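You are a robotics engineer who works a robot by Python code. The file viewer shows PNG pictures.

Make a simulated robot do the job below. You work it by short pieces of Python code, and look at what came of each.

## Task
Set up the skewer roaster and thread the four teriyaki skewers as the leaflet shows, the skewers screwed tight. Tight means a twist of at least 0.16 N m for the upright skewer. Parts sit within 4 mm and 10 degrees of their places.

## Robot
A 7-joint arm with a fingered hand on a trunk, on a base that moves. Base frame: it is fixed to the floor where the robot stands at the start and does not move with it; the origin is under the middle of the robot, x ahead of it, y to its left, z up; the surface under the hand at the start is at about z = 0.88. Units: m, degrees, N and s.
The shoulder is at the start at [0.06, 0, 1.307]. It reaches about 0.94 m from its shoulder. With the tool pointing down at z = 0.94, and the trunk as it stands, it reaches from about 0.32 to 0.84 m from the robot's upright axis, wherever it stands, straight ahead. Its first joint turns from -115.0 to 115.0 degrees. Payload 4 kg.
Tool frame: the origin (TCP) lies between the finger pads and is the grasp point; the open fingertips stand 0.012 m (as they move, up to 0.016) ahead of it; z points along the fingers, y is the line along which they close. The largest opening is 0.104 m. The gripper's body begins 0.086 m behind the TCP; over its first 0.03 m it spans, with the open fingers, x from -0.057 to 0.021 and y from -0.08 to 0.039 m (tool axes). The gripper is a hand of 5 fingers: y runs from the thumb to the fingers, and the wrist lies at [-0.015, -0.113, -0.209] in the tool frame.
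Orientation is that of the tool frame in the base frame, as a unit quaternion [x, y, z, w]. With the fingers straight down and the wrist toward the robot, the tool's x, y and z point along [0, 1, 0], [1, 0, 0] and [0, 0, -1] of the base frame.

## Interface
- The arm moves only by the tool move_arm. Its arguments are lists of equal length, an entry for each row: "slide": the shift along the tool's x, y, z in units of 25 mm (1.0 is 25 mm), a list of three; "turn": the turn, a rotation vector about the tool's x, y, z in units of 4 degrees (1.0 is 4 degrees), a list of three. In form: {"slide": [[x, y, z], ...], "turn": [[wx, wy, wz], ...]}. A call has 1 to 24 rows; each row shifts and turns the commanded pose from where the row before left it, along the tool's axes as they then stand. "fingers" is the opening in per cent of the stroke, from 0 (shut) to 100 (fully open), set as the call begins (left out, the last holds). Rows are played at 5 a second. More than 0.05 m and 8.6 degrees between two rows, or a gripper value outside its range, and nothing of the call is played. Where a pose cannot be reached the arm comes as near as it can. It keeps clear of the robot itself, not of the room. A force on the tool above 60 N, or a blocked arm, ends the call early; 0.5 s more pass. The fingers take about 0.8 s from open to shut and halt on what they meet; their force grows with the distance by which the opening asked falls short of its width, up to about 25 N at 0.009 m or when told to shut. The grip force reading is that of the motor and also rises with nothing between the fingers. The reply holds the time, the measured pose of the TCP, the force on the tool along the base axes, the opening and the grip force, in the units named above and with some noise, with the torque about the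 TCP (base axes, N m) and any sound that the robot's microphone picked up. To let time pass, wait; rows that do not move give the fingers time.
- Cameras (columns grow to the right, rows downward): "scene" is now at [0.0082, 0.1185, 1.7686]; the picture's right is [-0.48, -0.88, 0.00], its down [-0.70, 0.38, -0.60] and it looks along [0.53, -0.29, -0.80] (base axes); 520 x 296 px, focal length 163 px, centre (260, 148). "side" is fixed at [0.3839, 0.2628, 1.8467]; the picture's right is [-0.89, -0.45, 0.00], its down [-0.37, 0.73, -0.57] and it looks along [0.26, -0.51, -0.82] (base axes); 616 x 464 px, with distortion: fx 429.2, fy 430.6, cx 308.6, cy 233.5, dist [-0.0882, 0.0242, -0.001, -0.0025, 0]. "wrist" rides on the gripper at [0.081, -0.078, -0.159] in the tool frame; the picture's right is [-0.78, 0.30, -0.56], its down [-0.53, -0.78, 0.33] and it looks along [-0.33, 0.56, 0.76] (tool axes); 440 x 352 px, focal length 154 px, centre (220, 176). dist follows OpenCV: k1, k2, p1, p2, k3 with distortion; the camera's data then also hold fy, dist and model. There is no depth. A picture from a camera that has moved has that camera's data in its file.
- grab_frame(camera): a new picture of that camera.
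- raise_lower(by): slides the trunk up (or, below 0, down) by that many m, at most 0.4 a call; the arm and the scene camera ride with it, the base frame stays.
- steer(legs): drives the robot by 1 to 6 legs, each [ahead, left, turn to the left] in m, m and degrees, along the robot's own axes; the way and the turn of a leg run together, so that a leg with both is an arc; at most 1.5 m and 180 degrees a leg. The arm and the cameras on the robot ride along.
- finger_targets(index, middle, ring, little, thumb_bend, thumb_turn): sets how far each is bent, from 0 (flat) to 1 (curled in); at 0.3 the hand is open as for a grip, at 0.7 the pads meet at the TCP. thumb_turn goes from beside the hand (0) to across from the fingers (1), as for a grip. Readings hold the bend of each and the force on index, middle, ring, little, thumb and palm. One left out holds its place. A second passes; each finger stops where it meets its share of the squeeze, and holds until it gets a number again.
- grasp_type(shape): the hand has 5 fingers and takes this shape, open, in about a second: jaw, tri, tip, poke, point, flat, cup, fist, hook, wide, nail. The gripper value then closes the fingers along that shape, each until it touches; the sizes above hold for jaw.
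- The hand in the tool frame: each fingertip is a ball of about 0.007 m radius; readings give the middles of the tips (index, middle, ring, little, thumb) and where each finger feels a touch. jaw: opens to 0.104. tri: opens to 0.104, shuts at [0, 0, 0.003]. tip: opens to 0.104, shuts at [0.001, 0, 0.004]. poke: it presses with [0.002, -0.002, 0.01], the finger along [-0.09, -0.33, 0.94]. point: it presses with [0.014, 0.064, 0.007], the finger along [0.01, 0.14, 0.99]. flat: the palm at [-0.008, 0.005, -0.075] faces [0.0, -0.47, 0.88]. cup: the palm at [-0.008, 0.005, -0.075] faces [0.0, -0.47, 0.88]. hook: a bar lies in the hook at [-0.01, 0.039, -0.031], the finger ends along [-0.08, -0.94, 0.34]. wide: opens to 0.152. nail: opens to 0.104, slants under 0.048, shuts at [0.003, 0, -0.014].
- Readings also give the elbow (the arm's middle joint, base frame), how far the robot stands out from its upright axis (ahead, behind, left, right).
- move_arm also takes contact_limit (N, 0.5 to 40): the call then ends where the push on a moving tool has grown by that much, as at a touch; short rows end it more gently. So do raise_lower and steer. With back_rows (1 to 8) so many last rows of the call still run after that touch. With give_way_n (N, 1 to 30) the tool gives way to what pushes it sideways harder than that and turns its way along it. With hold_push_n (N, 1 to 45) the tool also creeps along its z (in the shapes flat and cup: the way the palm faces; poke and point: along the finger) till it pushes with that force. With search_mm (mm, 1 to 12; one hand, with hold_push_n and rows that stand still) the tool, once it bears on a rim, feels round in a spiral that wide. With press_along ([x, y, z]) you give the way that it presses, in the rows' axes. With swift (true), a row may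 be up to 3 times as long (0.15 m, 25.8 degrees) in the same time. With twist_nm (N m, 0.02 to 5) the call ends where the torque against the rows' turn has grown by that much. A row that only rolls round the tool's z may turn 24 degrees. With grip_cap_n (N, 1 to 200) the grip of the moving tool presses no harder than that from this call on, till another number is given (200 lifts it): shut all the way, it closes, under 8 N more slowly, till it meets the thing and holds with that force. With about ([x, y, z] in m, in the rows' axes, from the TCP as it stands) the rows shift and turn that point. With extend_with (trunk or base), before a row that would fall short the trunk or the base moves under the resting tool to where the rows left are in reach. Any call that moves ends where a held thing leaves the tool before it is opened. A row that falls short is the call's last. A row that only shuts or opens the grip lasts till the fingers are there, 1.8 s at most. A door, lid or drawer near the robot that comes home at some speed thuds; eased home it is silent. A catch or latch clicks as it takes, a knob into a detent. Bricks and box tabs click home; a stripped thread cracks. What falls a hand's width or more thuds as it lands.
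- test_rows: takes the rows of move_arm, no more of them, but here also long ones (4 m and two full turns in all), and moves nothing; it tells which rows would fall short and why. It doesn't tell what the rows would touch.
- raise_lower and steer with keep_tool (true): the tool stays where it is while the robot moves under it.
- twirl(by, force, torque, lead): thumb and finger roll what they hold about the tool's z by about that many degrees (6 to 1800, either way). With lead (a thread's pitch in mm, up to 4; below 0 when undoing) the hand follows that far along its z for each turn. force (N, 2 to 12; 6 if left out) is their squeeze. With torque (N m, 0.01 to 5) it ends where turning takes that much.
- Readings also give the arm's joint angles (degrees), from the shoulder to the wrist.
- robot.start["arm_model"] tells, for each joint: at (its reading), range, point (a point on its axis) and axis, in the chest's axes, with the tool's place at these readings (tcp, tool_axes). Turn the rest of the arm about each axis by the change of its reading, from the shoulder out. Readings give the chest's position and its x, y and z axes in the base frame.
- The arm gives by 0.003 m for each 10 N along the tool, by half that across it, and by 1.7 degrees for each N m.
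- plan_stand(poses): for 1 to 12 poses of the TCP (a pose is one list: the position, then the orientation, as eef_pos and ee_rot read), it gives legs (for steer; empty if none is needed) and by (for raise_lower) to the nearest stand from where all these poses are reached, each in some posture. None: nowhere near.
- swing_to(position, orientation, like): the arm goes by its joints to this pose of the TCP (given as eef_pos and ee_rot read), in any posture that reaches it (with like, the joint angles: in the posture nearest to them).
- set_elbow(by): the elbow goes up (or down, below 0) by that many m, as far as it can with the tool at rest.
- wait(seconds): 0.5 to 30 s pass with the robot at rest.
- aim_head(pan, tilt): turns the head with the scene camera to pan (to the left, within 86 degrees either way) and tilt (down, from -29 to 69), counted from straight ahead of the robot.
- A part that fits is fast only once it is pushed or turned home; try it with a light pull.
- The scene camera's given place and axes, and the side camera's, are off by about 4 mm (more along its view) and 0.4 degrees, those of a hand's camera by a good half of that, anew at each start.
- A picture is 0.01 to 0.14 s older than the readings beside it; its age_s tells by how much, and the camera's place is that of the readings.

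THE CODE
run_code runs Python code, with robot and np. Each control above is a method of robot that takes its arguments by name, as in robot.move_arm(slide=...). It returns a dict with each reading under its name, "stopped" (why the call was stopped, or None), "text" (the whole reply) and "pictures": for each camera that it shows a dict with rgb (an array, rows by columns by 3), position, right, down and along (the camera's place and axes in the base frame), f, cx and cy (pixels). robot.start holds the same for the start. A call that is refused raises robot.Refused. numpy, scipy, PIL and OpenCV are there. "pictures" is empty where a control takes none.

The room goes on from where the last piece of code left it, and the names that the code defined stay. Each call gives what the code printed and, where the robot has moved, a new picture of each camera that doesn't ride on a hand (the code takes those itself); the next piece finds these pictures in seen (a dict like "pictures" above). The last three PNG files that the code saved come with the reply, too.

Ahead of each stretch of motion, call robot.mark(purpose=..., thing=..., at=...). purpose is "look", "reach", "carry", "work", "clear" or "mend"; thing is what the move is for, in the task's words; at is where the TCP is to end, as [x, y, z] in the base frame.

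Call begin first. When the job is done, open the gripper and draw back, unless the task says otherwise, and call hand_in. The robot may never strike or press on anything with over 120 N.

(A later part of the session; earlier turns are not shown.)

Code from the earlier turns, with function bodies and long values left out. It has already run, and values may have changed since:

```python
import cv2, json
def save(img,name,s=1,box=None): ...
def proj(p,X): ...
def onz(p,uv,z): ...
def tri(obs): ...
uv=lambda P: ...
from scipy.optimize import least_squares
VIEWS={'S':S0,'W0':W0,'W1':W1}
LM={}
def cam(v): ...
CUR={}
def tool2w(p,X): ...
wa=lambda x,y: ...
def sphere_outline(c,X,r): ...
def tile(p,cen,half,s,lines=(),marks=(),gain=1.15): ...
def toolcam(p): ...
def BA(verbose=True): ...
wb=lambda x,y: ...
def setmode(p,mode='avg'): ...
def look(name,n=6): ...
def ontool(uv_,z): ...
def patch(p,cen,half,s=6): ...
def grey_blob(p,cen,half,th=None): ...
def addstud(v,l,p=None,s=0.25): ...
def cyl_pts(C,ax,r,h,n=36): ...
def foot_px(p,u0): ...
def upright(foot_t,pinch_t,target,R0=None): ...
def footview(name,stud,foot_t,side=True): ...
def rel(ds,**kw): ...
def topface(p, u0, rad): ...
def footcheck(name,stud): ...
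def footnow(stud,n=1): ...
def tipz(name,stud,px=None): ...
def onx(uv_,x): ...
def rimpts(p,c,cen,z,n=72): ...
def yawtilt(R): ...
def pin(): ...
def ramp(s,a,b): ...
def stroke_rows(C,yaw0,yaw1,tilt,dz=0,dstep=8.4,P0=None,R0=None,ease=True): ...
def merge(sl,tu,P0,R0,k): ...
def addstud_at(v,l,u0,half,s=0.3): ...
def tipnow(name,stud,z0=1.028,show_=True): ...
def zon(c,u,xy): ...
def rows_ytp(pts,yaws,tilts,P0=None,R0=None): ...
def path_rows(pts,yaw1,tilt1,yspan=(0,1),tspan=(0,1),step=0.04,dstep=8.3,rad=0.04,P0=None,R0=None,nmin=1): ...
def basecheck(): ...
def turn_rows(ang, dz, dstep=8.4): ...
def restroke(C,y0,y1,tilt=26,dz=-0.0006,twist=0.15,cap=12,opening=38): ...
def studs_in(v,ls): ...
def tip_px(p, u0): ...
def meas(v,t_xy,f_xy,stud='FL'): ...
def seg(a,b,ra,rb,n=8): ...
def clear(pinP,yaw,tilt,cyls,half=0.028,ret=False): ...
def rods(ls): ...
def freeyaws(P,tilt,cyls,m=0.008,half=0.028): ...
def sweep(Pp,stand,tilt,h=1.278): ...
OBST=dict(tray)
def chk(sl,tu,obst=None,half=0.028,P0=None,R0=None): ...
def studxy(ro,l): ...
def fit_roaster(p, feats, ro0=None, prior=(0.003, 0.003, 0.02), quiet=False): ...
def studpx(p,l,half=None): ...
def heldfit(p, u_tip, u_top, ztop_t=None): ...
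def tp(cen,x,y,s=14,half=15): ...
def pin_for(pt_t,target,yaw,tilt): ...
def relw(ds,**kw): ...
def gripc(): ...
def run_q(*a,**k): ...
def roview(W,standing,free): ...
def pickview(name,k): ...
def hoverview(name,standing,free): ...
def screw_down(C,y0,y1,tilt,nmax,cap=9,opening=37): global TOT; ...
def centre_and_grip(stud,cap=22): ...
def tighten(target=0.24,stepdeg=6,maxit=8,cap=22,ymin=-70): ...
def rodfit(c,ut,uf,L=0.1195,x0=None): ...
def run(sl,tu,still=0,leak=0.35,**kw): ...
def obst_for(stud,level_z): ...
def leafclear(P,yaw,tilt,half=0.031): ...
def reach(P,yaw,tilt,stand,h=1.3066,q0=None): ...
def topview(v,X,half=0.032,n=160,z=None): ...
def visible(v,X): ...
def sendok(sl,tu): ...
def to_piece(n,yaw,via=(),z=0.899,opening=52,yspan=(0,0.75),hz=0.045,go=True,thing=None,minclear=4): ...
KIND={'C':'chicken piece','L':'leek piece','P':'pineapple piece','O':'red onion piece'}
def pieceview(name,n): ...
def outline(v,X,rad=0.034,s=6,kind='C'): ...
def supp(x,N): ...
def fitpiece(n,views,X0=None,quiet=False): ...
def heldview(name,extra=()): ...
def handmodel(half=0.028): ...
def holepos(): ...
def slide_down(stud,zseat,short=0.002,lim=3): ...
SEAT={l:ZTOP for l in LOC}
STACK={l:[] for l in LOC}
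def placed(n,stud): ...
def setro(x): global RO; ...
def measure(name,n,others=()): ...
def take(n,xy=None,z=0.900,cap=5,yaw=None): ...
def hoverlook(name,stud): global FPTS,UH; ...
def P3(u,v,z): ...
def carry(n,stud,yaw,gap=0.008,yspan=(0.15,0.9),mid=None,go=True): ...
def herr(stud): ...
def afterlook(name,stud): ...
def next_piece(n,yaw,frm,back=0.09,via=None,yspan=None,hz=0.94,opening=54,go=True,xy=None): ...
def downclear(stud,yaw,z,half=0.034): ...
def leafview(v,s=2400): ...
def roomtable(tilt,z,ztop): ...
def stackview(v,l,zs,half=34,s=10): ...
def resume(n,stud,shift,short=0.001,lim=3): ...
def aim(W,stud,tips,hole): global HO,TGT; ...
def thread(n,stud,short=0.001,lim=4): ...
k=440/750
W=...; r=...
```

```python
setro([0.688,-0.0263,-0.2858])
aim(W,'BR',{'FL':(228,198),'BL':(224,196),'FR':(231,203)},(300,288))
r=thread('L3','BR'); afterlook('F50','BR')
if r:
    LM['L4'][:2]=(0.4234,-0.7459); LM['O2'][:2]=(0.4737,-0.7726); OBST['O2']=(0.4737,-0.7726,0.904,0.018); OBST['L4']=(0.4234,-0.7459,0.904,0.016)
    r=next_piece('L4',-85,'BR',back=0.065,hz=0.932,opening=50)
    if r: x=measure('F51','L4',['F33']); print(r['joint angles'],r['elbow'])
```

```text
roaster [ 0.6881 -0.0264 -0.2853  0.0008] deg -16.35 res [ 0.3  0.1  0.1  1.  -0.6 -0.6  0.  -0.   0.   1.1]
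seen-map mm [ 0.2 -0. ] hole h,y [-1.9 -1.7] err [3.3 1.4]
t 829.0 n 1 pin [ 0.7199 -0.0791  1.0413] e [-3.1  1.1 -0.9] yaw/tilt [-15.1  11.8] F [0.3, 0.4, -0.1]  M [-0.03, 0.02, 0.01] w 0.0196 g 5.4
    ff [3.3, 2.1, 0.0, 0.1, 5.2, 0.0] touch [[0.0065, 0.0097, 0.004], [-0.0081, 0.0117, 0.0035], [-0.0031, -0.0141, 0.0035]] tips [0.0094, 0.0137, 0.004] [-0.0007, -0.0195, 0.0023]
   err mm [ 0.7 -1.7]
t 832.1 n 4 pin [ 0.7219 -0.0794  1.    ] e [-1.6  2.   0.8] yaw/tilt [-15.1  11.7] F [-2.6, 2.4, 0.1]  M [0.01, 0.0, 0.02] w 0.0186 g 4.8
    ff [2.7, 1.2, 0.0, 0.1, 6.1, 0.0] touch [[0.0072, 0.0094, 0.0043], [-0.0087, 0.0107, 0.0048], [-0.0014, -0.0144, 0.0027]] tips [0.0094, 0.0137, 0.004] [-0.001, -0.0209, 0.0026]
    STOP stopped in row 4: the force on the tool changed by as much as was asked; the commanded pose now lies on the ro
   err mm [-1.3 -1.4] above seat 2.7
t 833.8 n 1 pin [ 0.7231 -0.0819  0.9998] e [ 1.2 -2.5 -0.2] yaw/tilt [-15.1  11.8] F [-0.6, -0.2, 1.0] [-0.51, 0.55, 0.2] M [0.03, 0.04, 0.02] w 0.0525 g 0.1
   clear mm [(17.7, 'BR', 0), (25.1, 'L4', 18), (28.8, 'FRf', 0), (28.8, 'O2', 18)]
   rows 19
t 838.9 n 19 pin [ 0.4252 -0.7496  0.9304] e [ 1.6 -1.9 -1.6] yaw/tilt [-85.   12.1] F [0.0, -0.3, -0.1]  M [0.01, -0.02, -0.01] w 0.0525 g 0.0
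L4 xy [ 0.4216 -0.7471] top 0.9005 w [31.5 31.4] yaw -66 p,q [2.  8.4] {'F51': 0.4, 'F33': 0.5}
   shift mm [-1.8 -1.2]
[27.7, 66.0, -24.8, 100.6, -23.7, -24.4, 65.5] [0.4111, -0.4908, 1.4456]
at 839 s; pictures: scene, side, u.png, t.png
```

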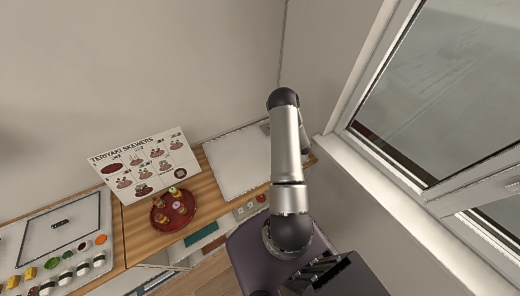

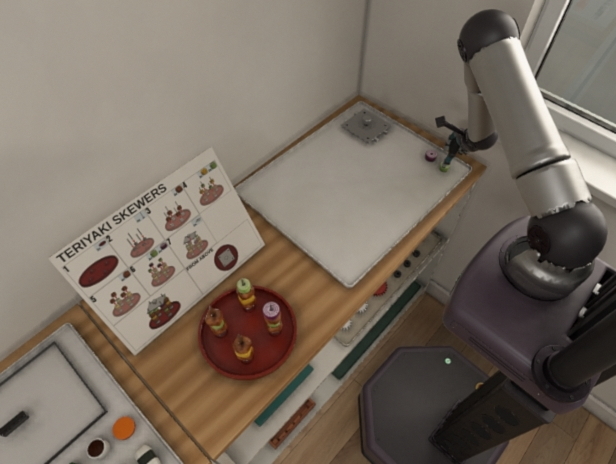

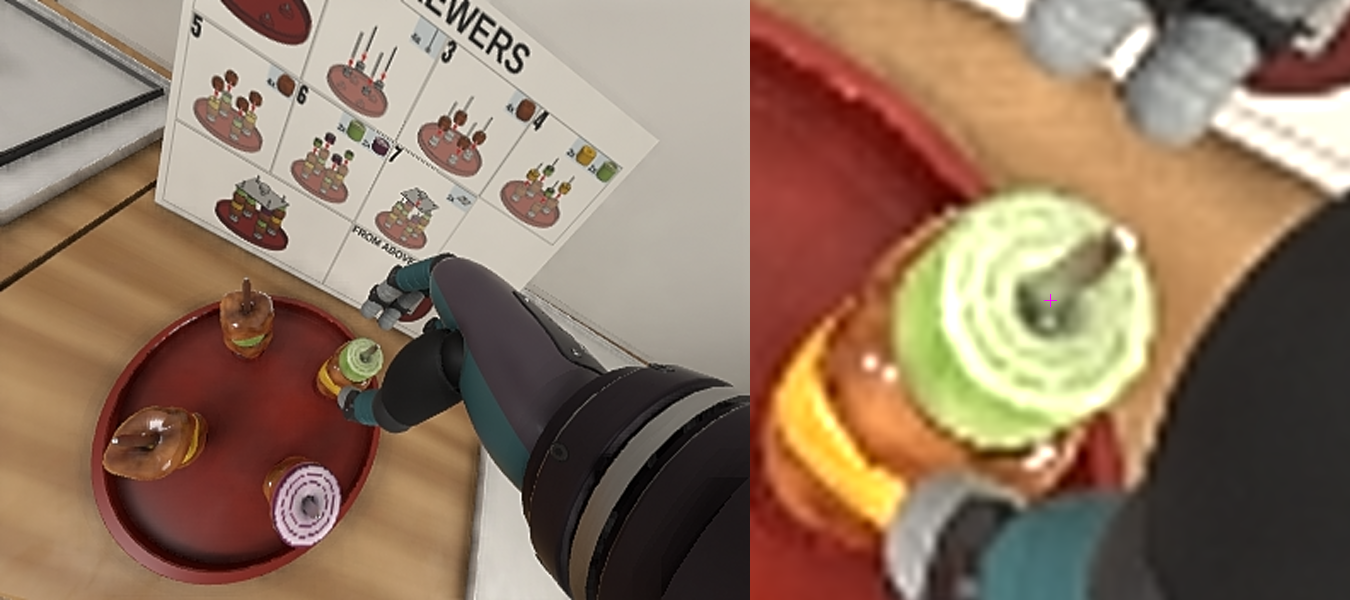

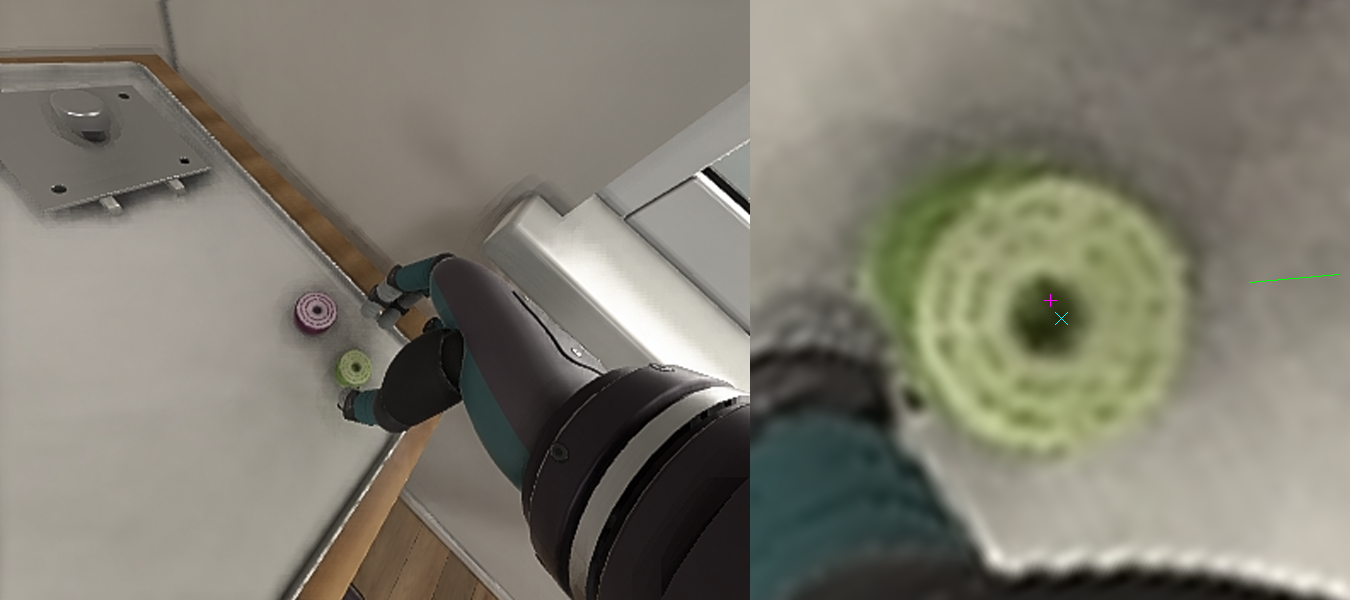

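```python
r=take('L4',(0.4220,-0.7463),z=0.8958)
if r:
    look('F52')
    r=carry('L4','FL',15,mid=P3(0.62,-0.02,1.072),yspan=(0.1,0.92))
    if r: W=hoverlook('F53','FL'); print(r['joint angles'],r['elbow'])
```

```text
clear mm [(16.9, 'O2', 2), (40.0, 'sill', 0), (80.0, 'wall', 0), (194.8, 'plate', 3)]
t 840.3 n 4 pin [ 0.4241 -0.7502  0.894 ] e [ 3.2 -3.7 -1.8] yaw/tilt [-84.9  12.1] F [-0.1, 0.0, 1.0]  M [0.0, 0.0, -0.03] w 0.0525 g 0.1
    ff [0.1, 1.4, 0.0, 0.0, 0.0, 0.1] touch [[-0.0126, 0.0322, 0.0121]] tips [0.0082, 0.0332, 0.004] [0.0003, -0.0343, 0.0024]
   off h,y,z -1.7 -2.3 1.8
t 842.2 n 1 pin [ 0.4239 -0.7501  0.8938] e [ 3.  -3.6 -2. ] yaw/tilt [-85.   12.1] F [-0.8, 0.7, 0.9] [-0.2, -0.59, 2.5] M [-0.03, -0.01, -0.01] w 0.0185 g 5.0
    ff [3.3, 4.4, 0.0, 0.0, 5.5, 0.0] touch [[0.0064, 0.0098, 0.0047], [-0.0093, 0.0135, 0.0071], [-0.0006, -0.0133, 0.0025]] tips [0.0097, 0.0134, 0.0036] [0.0003, -0.0204, 0.0037]
   clear mm [(5.5, 'FL', 20), (16.5, 'O2', 0), (22.8, 'FR', 18), (40.4, 'sill', 0)]
   rows 21
t 847.9 n 21 pin [0.6602 0.0268 1.0453] e [ 0.9 -3.2  1.5] yaw/tilt [15.2 11.9] F [-0.1, 0.2, -0.2]  M [0.01, -0.03, -0.04] w 0.0204 g 5.5
    ff [2.6, 2.1, 0.0, 0.1, 4.7, 0.1] touch [[0.0059, 0.0084, 0.0042], [-0.0076, 0.012, 0.0027], [-0.0021, -0.0141, 0.002]] tips [0.0097, 0.0134, 0.0036] [0.0003, -0.0204, 0.0037]
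['BL', 'BR', 'FR']
[-48.9, 45.3, -3.5, 104.4, -19.4, -9.3, 38.6] [0.4012, -0.1354, 1.5526]
at 848 s; pictures: scene, side, t.png
```

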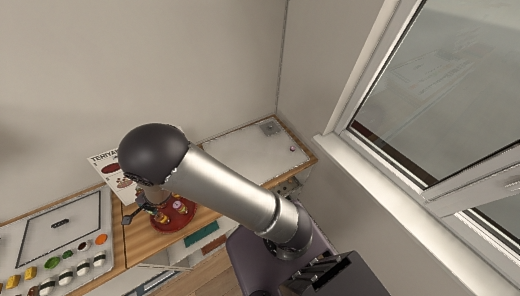

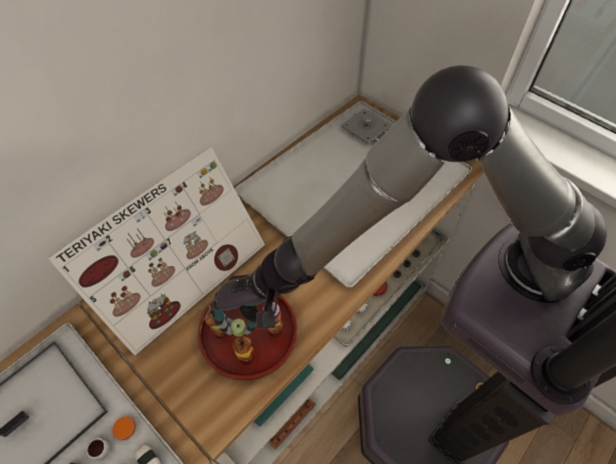

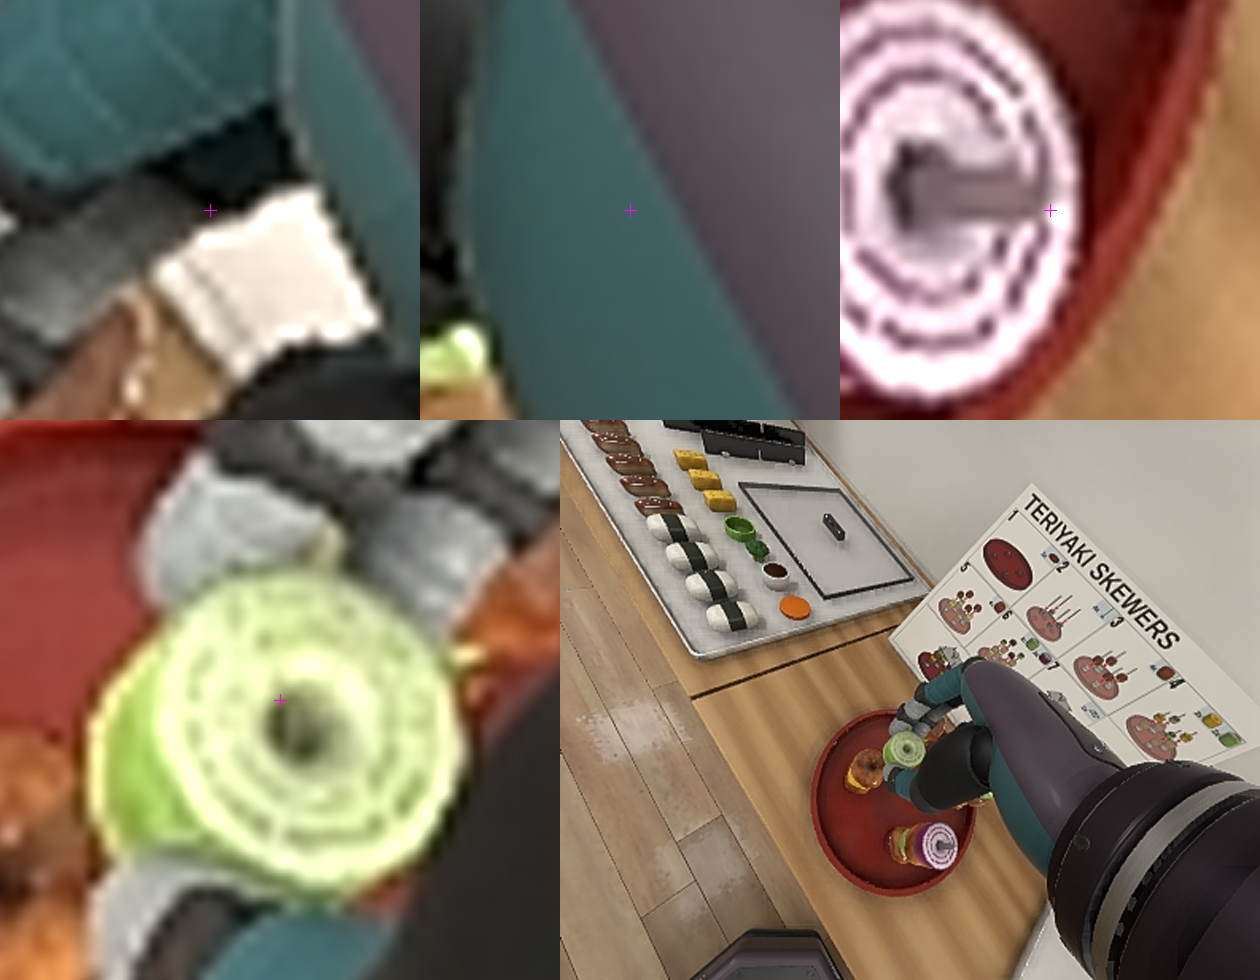

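```python
aim(W,'FL',{'FR':(208,193)},(305,304))
r=thread('L4','FL'); afterlook('F54','FL')
for v,p in (('F51',(316,311)),): print('O2',v,onz(cam(v),[np.array(p)*k],0.903)[0].round(4))
if r:
    r=next_piece('O2',-60,'FL',hz=0.932,opening=54)
    if r: x=measure('F55','O2'); print(r['joint angles'],r['elbow'],LM['O2'])
```

```text
roaster [ 0.689  -0.0255 -0.2859 -0.    ] deg -16.38 res [ 0.   0.   0.3  0.2 -0.  -0. ]
seen-map mm [1.  0.8] hole h,y [-2.8 -2.7] err [-0.4  6.4]
t 848.7 n 1 pin [0.6594 0.0306 1.0398] e [ 0.5 -5.9  1.5] yaw/tilt [15.2 11.9] F [-0.3, 0.6, -0.2]  M [0.01, 0.0, -0.05] w 0.0204 g 5.2
    ff [2.6, 2.2, 0.1, 0.0, 4.5, 0.0] touch [[0.0056, 0.009, 0.0037], [-0.0086, 0.012, 0.0032], [-0.0023, -0.0139, 0.0016]] tips [0.0097, 0.0134, 0.0036] [0.0003, -0.0204, 0.0037]
   err mm [0.4 2.6]
t 851.3 n 4 pin [0.6587 0.0341 0.9946] e [-1.   1.7 -1.2] yaw/tilt [15.2 11.9] F [0.0, 0.5, 0.1]  M [0.02, 0.02, 0.01] w 0.0205 g 5.2
    ff [2.7, 2.0, 0.0, 0.1, 4.6, 0.0] touch [[0.0061, 0.0087, 0.0041], [-0.0083, 0.0114, 0.0025], [-0.0021, -0.0152, 0.0015]] tips [0.0093, 0.0132, 0.0045] [0.0003, -0.0204, 0.0037]
   err mm [ 1.1 -0.9] above seat -0.2
t 853.0 n 1 pin [0.6588 0.0346 0.9929] e [-0.9  2.2 -2.9] yaw/tilt [15.2 11.9] F [-0.2, 0.3, 0.4] [0.09, 0.2, -0.03] M [0.01, 0.0, 0.02] w 0.0517 g 0.1
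O2 F51 [ 0.4722 -0.7709  0.903 ]
   clear mm [(16.3, 'sill', 20), (18.9, 'FL', 0), (24.1, 'O2', 20), (30.1, 'BL', 0)]
   rows 21
NOT GOING
at 853 s; pictures: scene, side, u.png
```

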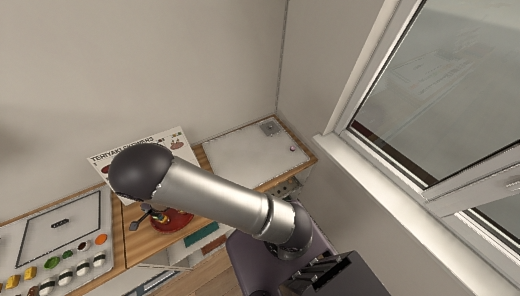

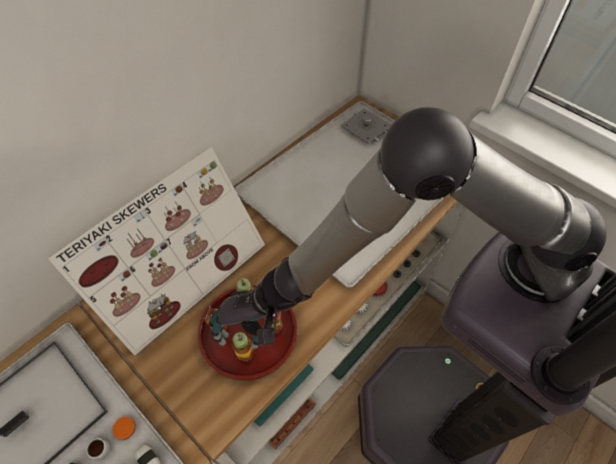

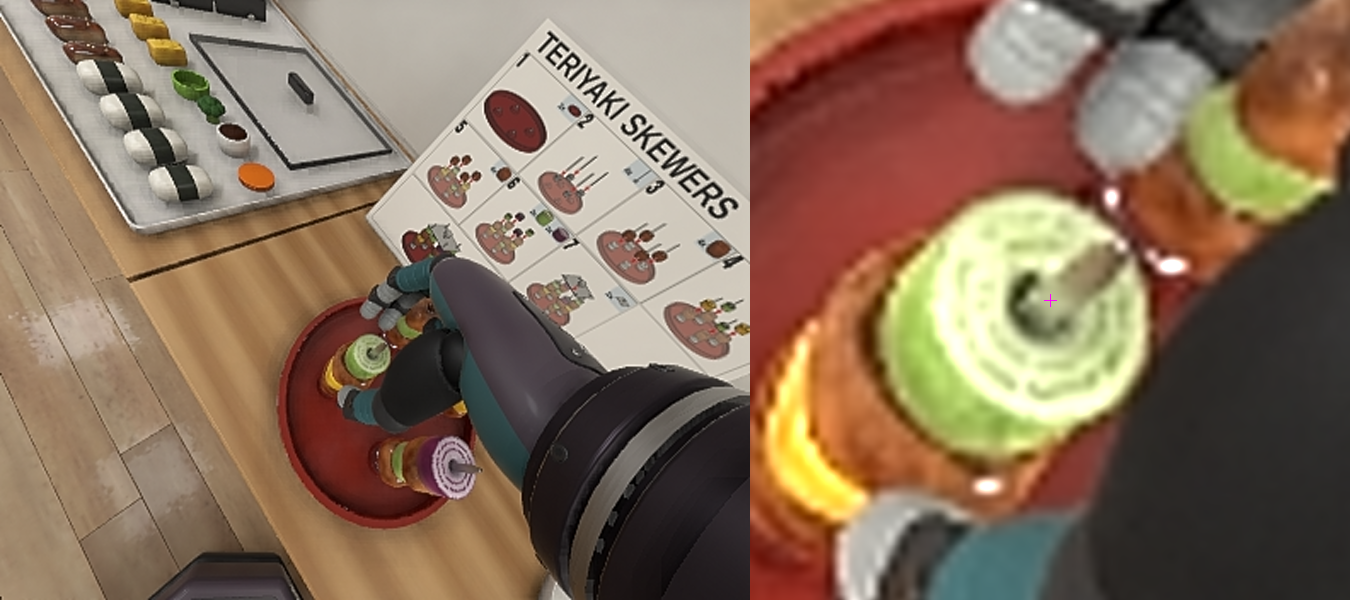

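```python
LM['O2'][:2]=(0.4728,-0.7716)
r=next_piece('O2',-88,'FL',hz=0.932,opening=54,yspan=(0.12,0.95))
if r: x=measure('F55','O2'); print(r['joint angles'],r['elbow'],LM['O2'])
```

```text
clear mm [(18.9, 'FL', 0), (24.2, 'O2', 20), (30.1, 'BL', 0), (31.0, 'BLf', 0)]
   rows 21
t 858.4 n 21 pin [ 0.4723 -0.7707  0.928 ] e [-0.6  2.7 -4. ] yaw/tilt [-87.9  11.6] F [0.1, 0.3, -0.7]  M [-0.04, 0.0, -0.02] w 0.0554 g 0.0
O2 no view
[26.2, 67.3, -22.1, 92.4, -17.0, -14.6, 63.4] [0.4216, -0.4905, 1.4421] [ 0.4728 -0.7716  0.9031]
at 858 s; pictures: scene, side, t.png
```

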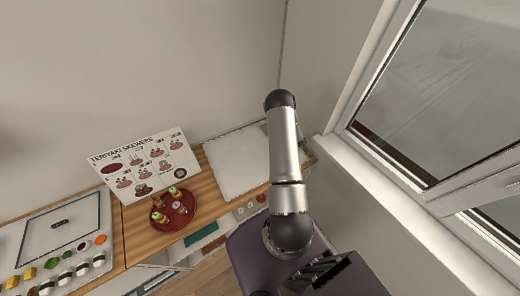

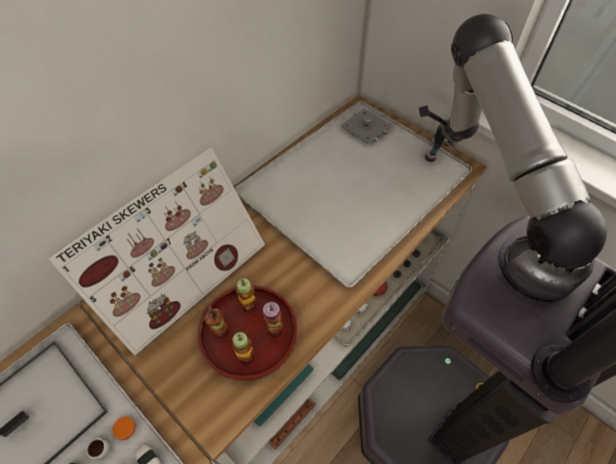

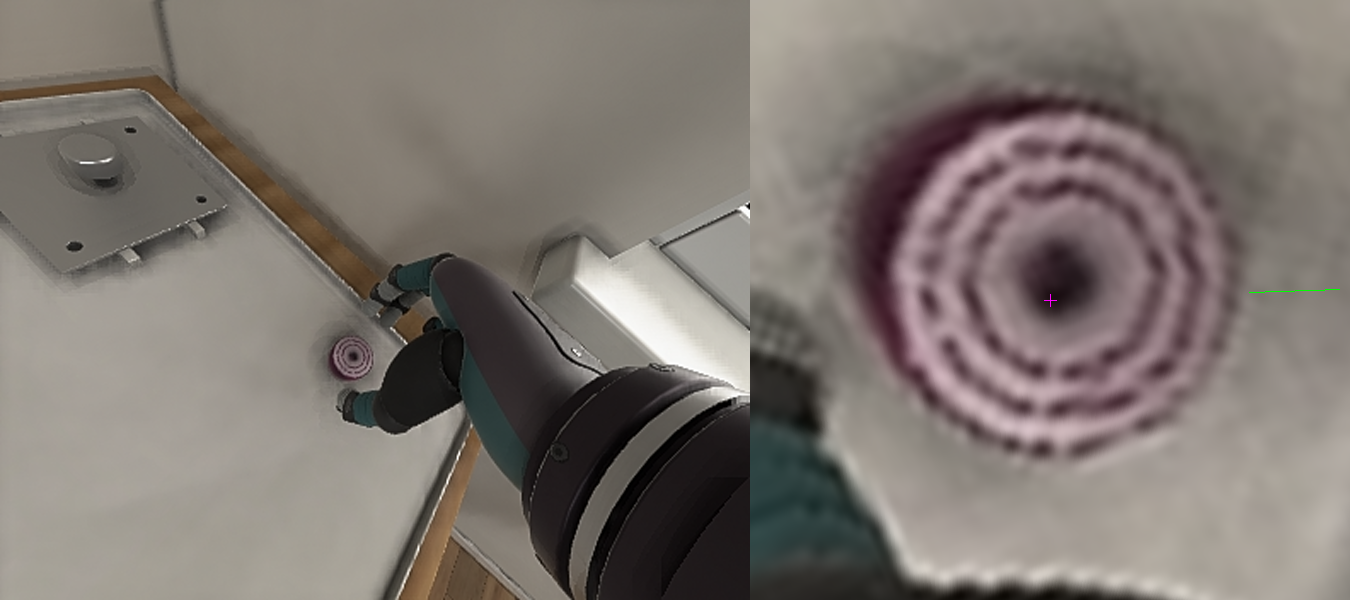

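```python
LM['O2'][:2]=(0.4748,-0.7723)
X=np.r_[LM['O2'][:2],0.8968]; d=X-pin()
robot.mark(purpose='reach',thing='red onion piece',at=(CUR['P']+d).tolist())
r=relw([d*[0.5,0.5,0.3],d*[0.5,0.5,0.3],d*[0,0,0.25],d*[0,0,0.15]],fingers=47,leak=0); print(((X-pin())*1000).round(1))
if not r['stopped'] and np.linalg.norm(r['ft_force'])<2.5 and abs((X-pin())[2])<0.0035 and np.linalg.norm((X-pin())[:2])<0.004:
    r=run([[0,0,0]],[[0,0,0]],fingers=0,grip_cap_n=5,leak=0); t=r.get('touch')
    if t and t[0] and t[1] and t[4] and r['width']>0.02:
        look('F56')
        r=carry('O2','BL',15,mid=P3(0.68,-0.02,1.072),yspan=(0.1,0.92))
        if r: W=hoverlook('F57','BL'); print(r['joint angles'],r['elbow'])
```

```text
t 859.6 n 4 pin [ 0.4729 -0.7692  0.8983] e [-2.5  5.9 -2.5] yaw/tilt [-87.7  11.6] F [-0.5, -0.4, 0.2]  M [-0.04, -0.02, -0.01] w 0.0482 g 0.0
[ 1.9 -3.1 -1.5]
t 861.1 n 1 pin [ 0.4726 -0.7694  0.898 ] e [-0.3 -0.2 -0.3] yaw/tilt [-87.8  11.6] F [-0.5, -0.8, 0.2] [0.05, 0.15, -0.12] M [-0.03, -0.02, 0.02] w 0.0276 g 4.0
    ff [2.7, 1.1, 0.0, 0.1, 3.5, 0.1] touch [[0.005, 0.0137, 0.004], [-0.0073, 0.0156, 0.0039], [-0.0019, -0.0173, 0.003]] tips [0.0089, 0.0177, 0.0047] [-0.0009, -0.0228, 0.003]
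   clear mm [(5.5, 'BL', 20), (22.1, 'BR', 18), (37.0, 'sill', 0), (41.8, 'BRf', 18)]
   rows 21
t 866.7 n 21 pin [ 0.7533 -0.0009  1.0451] e [ 7.7 -5.6 -2.9] yaw/tilt [14.7 11.9] F [-0.2, -0.4, 0.3]  M [0.01, -0.02, 0.01] w 0.026 g 5.0
    ff [2.6, 2.2, 0.0, 0.1, 4.9, 0.0] touch [[0.0074, 0.0131, 0.0043], [-0.0082, 0.0151, 0.0032], [-0.0015, -0.0168, 0.0028]] tips [0.009, 0.0184, 0.0051] [0.0003, -0.0223, 0.003]
['FL', 'BR', 'FR']
[-30.1, 52.7, 11.8, 88.5, -36.7, 1.4, 42.0] [0.4609, -0.2032, 1.5183]
at 867 s; pictures: scene, side, t.png
```

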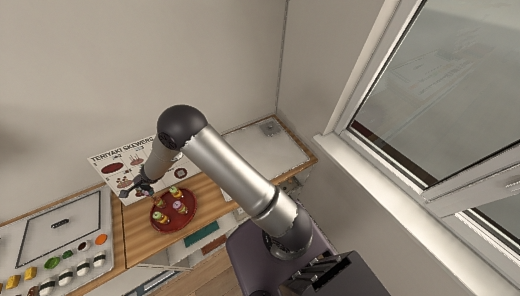

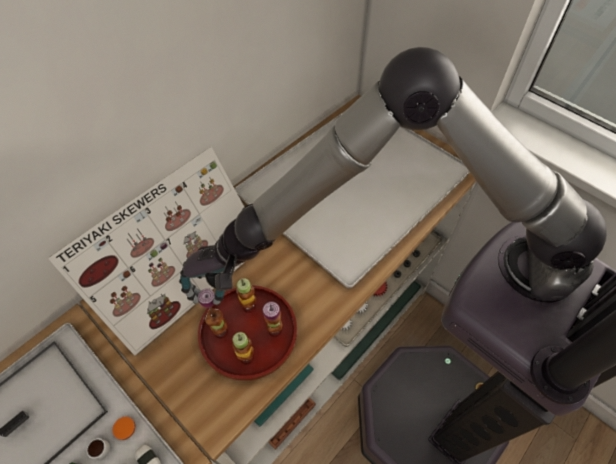

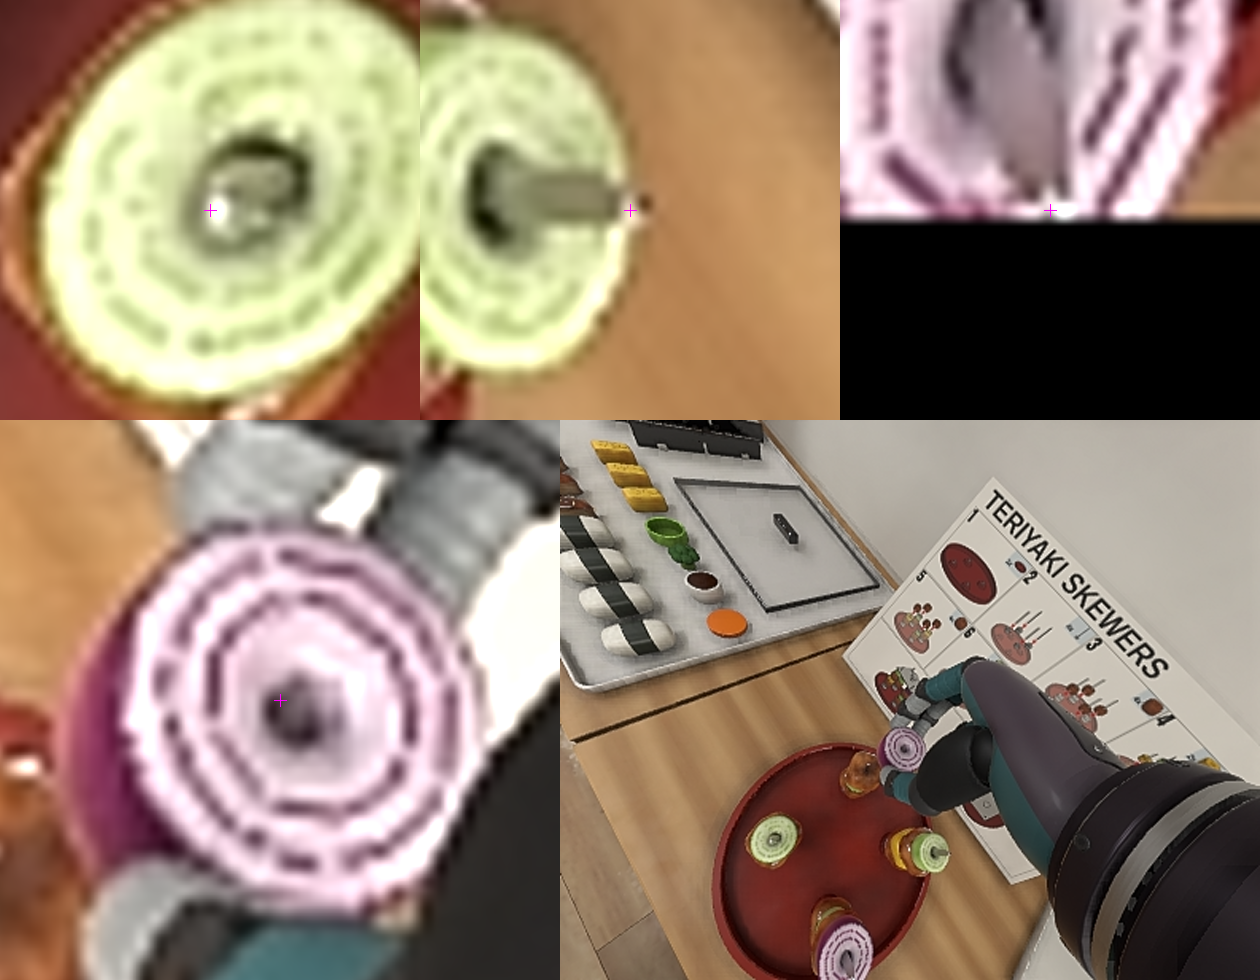

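```python
aim(W,'BL',{'FL':(214,212),'BR':(215,202),'FR':(209,208)},(302,290))
r=thread('O2','BL'); afterlook('F58','BL'); print(STACK,SEAT)
```

```text
roaster [ 0.6882 -0.0263 -0.2839  0.0001] deg -16.27 res [-0.5 -0.4 -0.6  0.8  0.9 -0.1  0.  -0.   0.2  0.1]
seen-map mm [0.1 0.1] hole h,y [-2.1 -1.7] err [-8.3  7.7]
t 867.6 n 1 pin [0.7428 0.0078 1.0469] e [-2.2  1.   2.9] yaw/tilt [14.7 11.9] F [-0.3, -1.1, 0.2]  M [0.01, -0.02, 0.03] w 0.026 g 5.1
    ff [2.6, 2.1, 0.0, 0.0, 4.8, 0.1] touch [[0.0074, 0.0143, 0.0043], [-0.0084, 0.0137, 0.0041], [-0.0014, -0.0171, 0.0032]] tips [0.009, 0.0184, 0.0051] [0.0003, -0.0223, 0.003]
   err mm [ 2.2 -1. ]
t 870.3 n 4 pin [0.744  0.0077 0.9999] e [-2.6  1.7  2.8] yaw/tilt [14.7 11.9] F [1.0, 0.4, -0.4]  M [0.03, 0.04, -0.03] w 0.0251 g 5.0
    ff [2.6, 2.6, 0.1, 0.0, 4.5, 0.1] touch [[0.0068, 0.0125, 0.0043], [-0.008, 0.0151, 0.0047], [-0.0011, -0.0182, 0.0034]] tips [0.0089, 0.0178, 0.0038] [-0.0001, -0.0221, 0.002]
   err mm [ 1.  -0.9] above seat 0.9
t 872.0 n 1 pin [0.7435 0.0067 0.9997] e [-3.1  0.7  2.6] yaw/tilt [14.7 11.9] F [0.2, 0.4, -0.2] [0.18, 0.03, -0.02] M [-0.01, 0.01, -0.02] w 0.0522 g 0.0
{'FL': ['C5', 'P2', 'C8', 'L4'], 'BL': ['C2', 'L2', 'C7', 'O2'], 'BR': ['C1', 'P1', 'C6', 'L3'], 'FR': ['C3', 'L1', 'C4', 'O1']} {'FL': 1.0035, 'BL': 1.0035, 'BR': 1.0035, 'FR': 1.0035}
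at 872 s; pictures: scene, side, u.png
```

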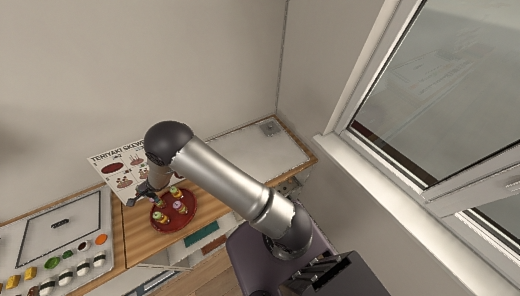

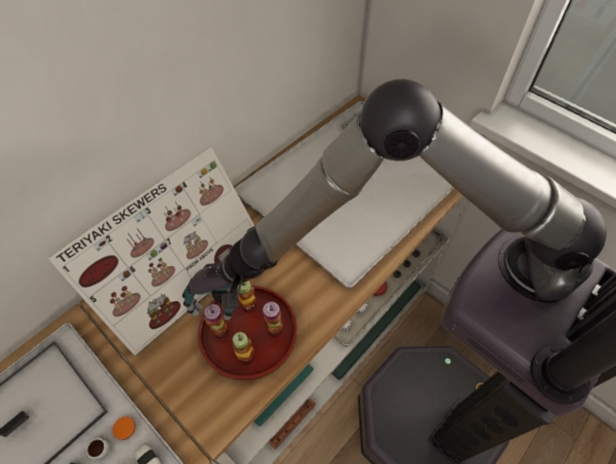

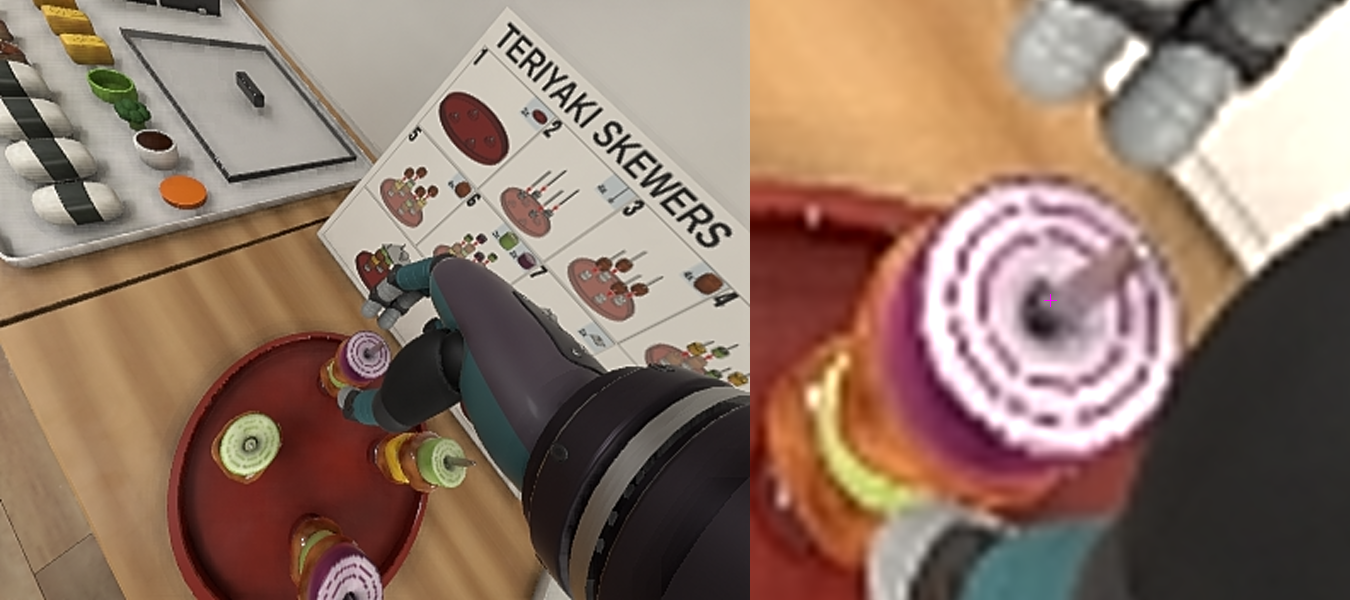

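```python
PV=['F33','F34','F37','F24','F55','F56','F51','F30']
ims=[]
for v in PV:
    c=cam(v); u=proj(c,[0.71,-0.82,0.9])[0]; print(v,c['position'].round(3),u.round(1))
    ims.append(tile(VIEWS[v],u,60,4,marks=proj(c,[np.r_[LM['H%d'%i][:2],0.893] for i in range(4)]),gain=1.6))
save(np.vstack([np.hstack(ims[:4]),np.hstack(ims[4:])]),'t.png')
```

```text
F33 [ 0.599 -0.68   1.115] [172.4 137.2]
F34 [ 0.597 -0.677  1.077] [176.3 119.5]
F37 [ 0.486 -0.604  1.118] [182.9  92.7]
F24 [ 0.74  -0.496  1.112] [248.8 118. ]
F55 [ 0.513 -0.694  1.104] [65.4 99.1]
F56 [ 0.513 -0.693  1.074] [56.  77.4]
F51 [ 0.461 -0.671  1.106] [58.  73.7]
F30 [ 0.657 -0.574  1.117] [247.3 147.3]
at 872 s; pictures: t.png
```

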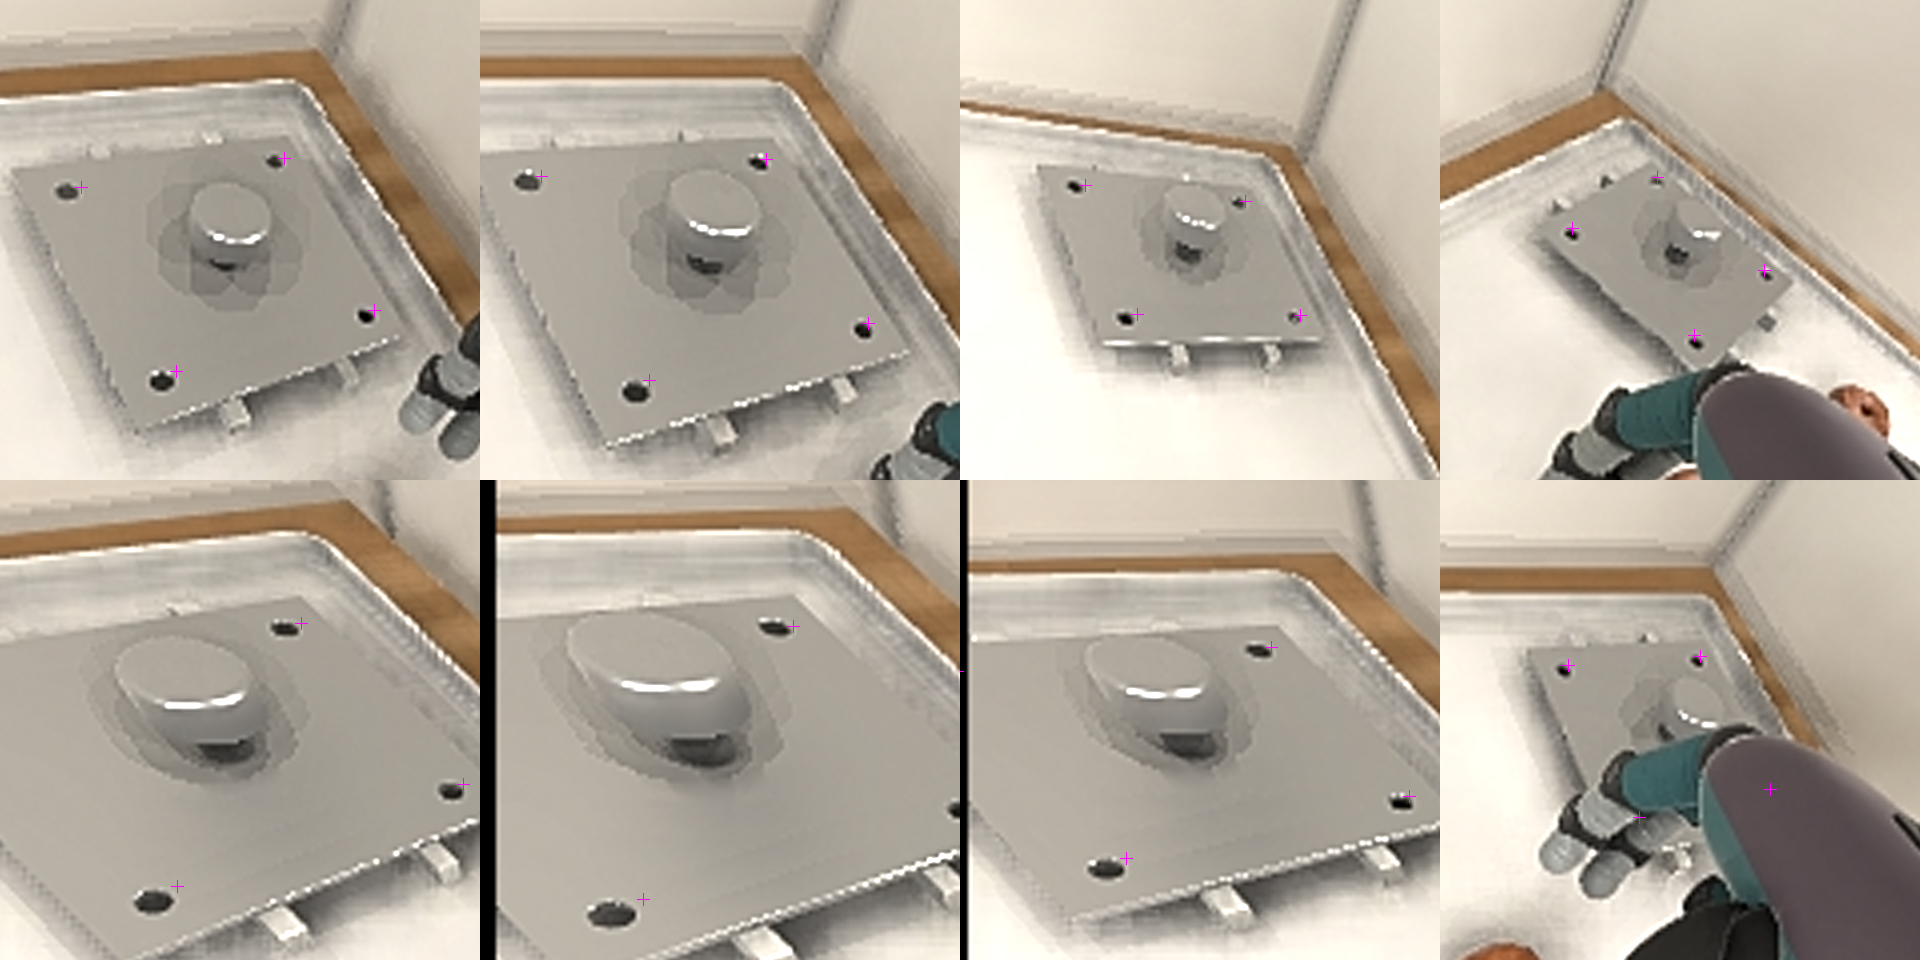

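```python
cen={v:proj(cam(v),[0.71,-0.82,0.9])[0] for v in PV}
def tpx(v,x,y): return cen[v]+(np.array([x%480,y%480])-240)/4
raw={'F33':{0:(275,161),1:(366,315),2:(162,381),3:(67,191)},'F34':{0:(759,162),1:(863,330),2:(636,392),3:(528,181)},
     'F37':{0:(1240,202),1:(1295,317),2:(1126,318),3:(1076,187)},'F24':{0:(1657,180),1:(1766,274),2:(1696,342),3:(1572,233)},
     'F55':{0:(286,628),1:(451,791),2:(153,902)},'F56':{0:(775,628),2:(611,914)},'F51':{0:(1259,651),1:(1401,802),2:(1106,868)},'F30':{0:(1697,660),3:(1564,670)}}
HOBS=[(v,i,tpx(v,*p)) for v,d in raw.items() for i,p in d.items()]
SQ=np.array([[1,-1],[-1,-1],[-1,1],[1,1]])*0.045
def plateholes(x):
    c_,s_=np.cos(x[3]),np.sin(x[3]); return np.c_[x[:2]+SQ@np.array([[c_,s_],[-s_,c_]]),np.full(4,x[2])]
def f(x): H=plateholes(x); return np.concatenate([proj(cam(v),H[i])[0]-u for v,i,u in HOBS])
s=least_squares(f,[0.708,-0.817,0.893,-0.31],x_scale=[.001,.001,.001,.01],loss='soft_l1',f_scale=0.5); PL=s.x
print(PL.round(4),np.degrees(PL[3]).round(2),uv(np.r_[PL[:2],0])); print(s.fun.reshape(-1,2).round(1).tolist())
for i in range(4): print(i,tri([(cam(v),u) for v,j,u in HOBS if j==i])[0].round(4),plateholes(PL)[i].round(4))
top={'F33':(231,210),'F34':(714,200),'F37':(1194,205),'F55':(182,668),'F56':(645,648),'F51':(1148,662),'F24':(1698,218)}
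K,res=tri([(cam(v),tpx(v,*p)) for v,p in top.items()]); print('knob top',K.round(4),res)
def ring(c,C,r): return proj(c,[np.array(C)+[r*np.cos(a),r*np.sin(a),0] for a in np.linspace(0,2*np.pi,40)])
ims=[]
for v in ('F34','F55','F37'):
    c=cam(v); C0=np.r_[PL[:2],K[2]]
    ims.append(tile(VIEWS[v],proj(c,C0-[0,0,0.015])[0],30,10,lines=[ring(c,C0,0.015),ring(c,C0-[0,0,0.014],0.015),ring(c,np.r_[PL[:2],PL[2]],0.007)],gain=1.6))
save(np.hstack(ims),'t.png')
c=cam('F33'); print('corners',[onz(c,[tpx('F33',*p)],PL[2])[0].round(4) for p in ((13,169),(289,137),(399,336),(137,432))])
print('hole dia',np.linalg.norm(onz(cam('F55'),[tpx('F55',134,902)],PL[2])-onz(cam('F55'),[tpx('F55',173,902)],PL[2])))
```

```text
[ 0.7084 -0.8119  0.8952 -0.3186] -18.25 [ 0.9217 -0.5581]
[[0.2, 0.4], [0.4, 0.5], [0.3, 0.4], [0.4, 0.5], [-0.3, 0.3], [-0.3, -0.0], [-0.4, -0.2], [-0.3, 0.1], [-0.5, -0.2], [-0.2, -0.1], [-0.2, -0.3], [-0.3, -0.5], [0.1, 0.4], [0.1, 0.3], [-0.0, 0.1], [0.1, 0.0], [0.2, 0.1], [0.5, 0.0], [0.4, -0.3], [0.6, 0.3], [1.0, -0.3], [-0.7, -0.5], [-0.7, -0.5], [-1.0, -0.3], [-0.2, -0.0], [-0.4, -0.3]]
0 [ 0.7373 -0.8693  0.8951] [ 0.737  -0.8687  0.8952]
1 [ 0.6519 -0.8412  0.8946] [ 0.6515 -0.8405  0.8952]
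2 [ 0.6796 -0.755   0.8951] [ 0.6797 -0.755   0.8952]
3 [ 0.7652 -0.7836  0.895 ] [ 0.7652 -0.7832  0.8952]
knob top [ 0.7095 -0.8117  0.9228] [0.0009, 0.0005, 0.0012, 0.0006, 0.0008, 0.0011, 0.0008]
corners [array([ 0.7841, -0.7741,  0.8952]), array([ 0.746 , -0.8865,  0.8952]), array([ 0.6359, -0.8448,  0.8952]), array([ 0.6704, -0.7361,  0.8952])]
hole dia 0.007996250923930378
at 872 s; pictures: t.png
```

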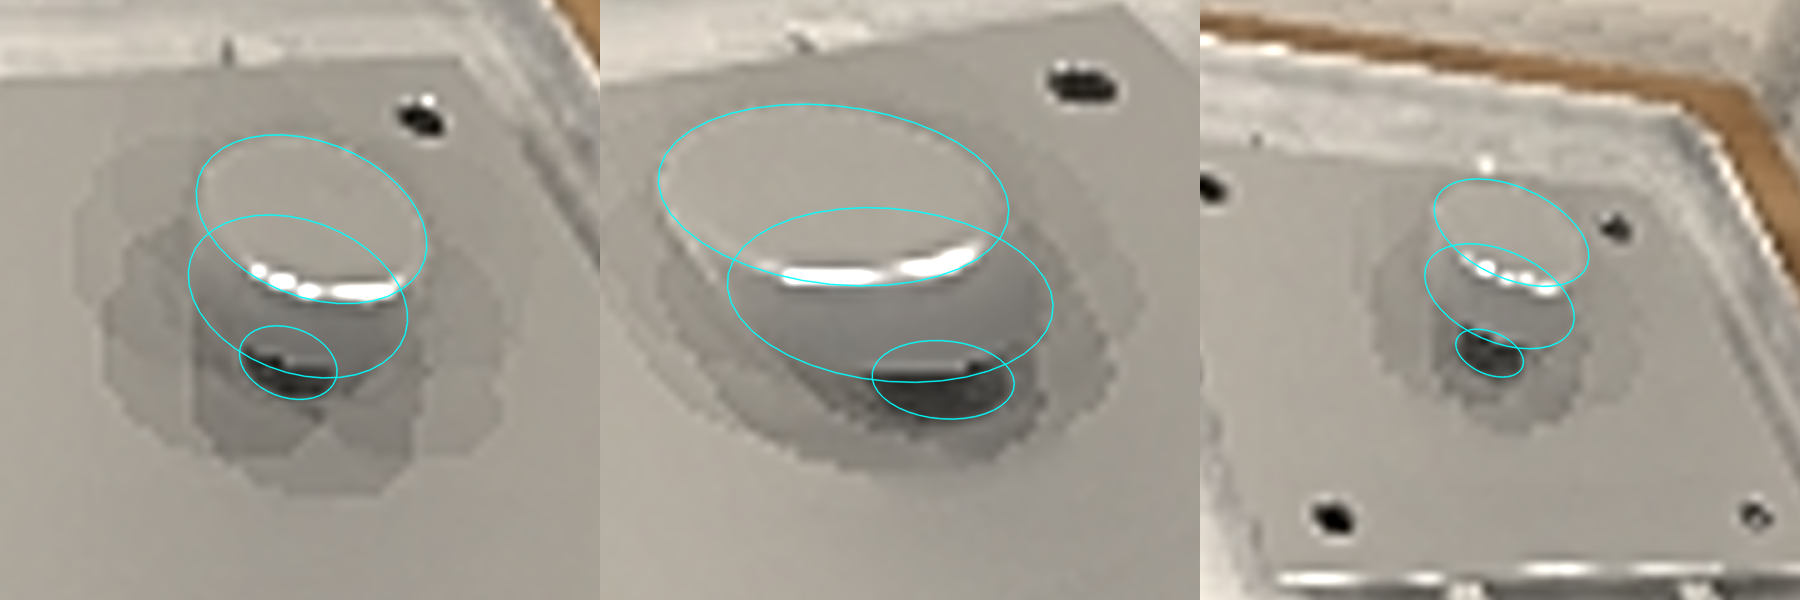

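```python
TILT=0; KIND['K']='top plate'; LM['K']=np.r_[PL[:2]+[0.0004,0],0.9228]
OBST['knob']=(LM['K'][0],LM['K'][1],0.9235,0.0155); OBST['plate']=(PL[0],PL[1],0.896,0.082)
p0=pin()
r=next_piece('K',-45,'BL',hz=0.95,opening=50,via=[p0-CUR['R'][:,2]*0.075,P3(0.75,-0.03,1.07)],yspan=(0.15,0.9))
if r:
    W=look('F59'); c=cam(W); print(r['joint angles'],r['elbow'])
    H=plateholes(PL); u=proj(c,np.r_[PL[:2],0.905])[0]
    save(np.hstack([cv2.resize(W['rgb'],(1050,840),interpolation=cv2.INTER_CUBIC),tile(W,u,70,6,lines=[ring(c,LM['K'],0.015)],marks=proj(c,H),gain=1.5)]),'t.png')
```

```text
clear mm [(20.0, 'BL', 0), (24.2, 'knob', 20), (37.1, 'FLf', 0), (37.3, 'BRf', 0)]
   rows 21
t 877.5 n 21 pin [ 0.706  -0.8122  0.9496] e [-4.   0.9 -0.4] yaw/tilt [-45.   -0.2] F [0.2, -0.2, 0.1]  M [0.02, 0.0, 0.02] w 0.0522 g 0.0
[40.3, 84.7, 29.2, 40.5, -46.3, 24.3, 17.7] [0.371, -0.5572, 1.3353]
at 878 s; pictures: scene, side, t.png
```

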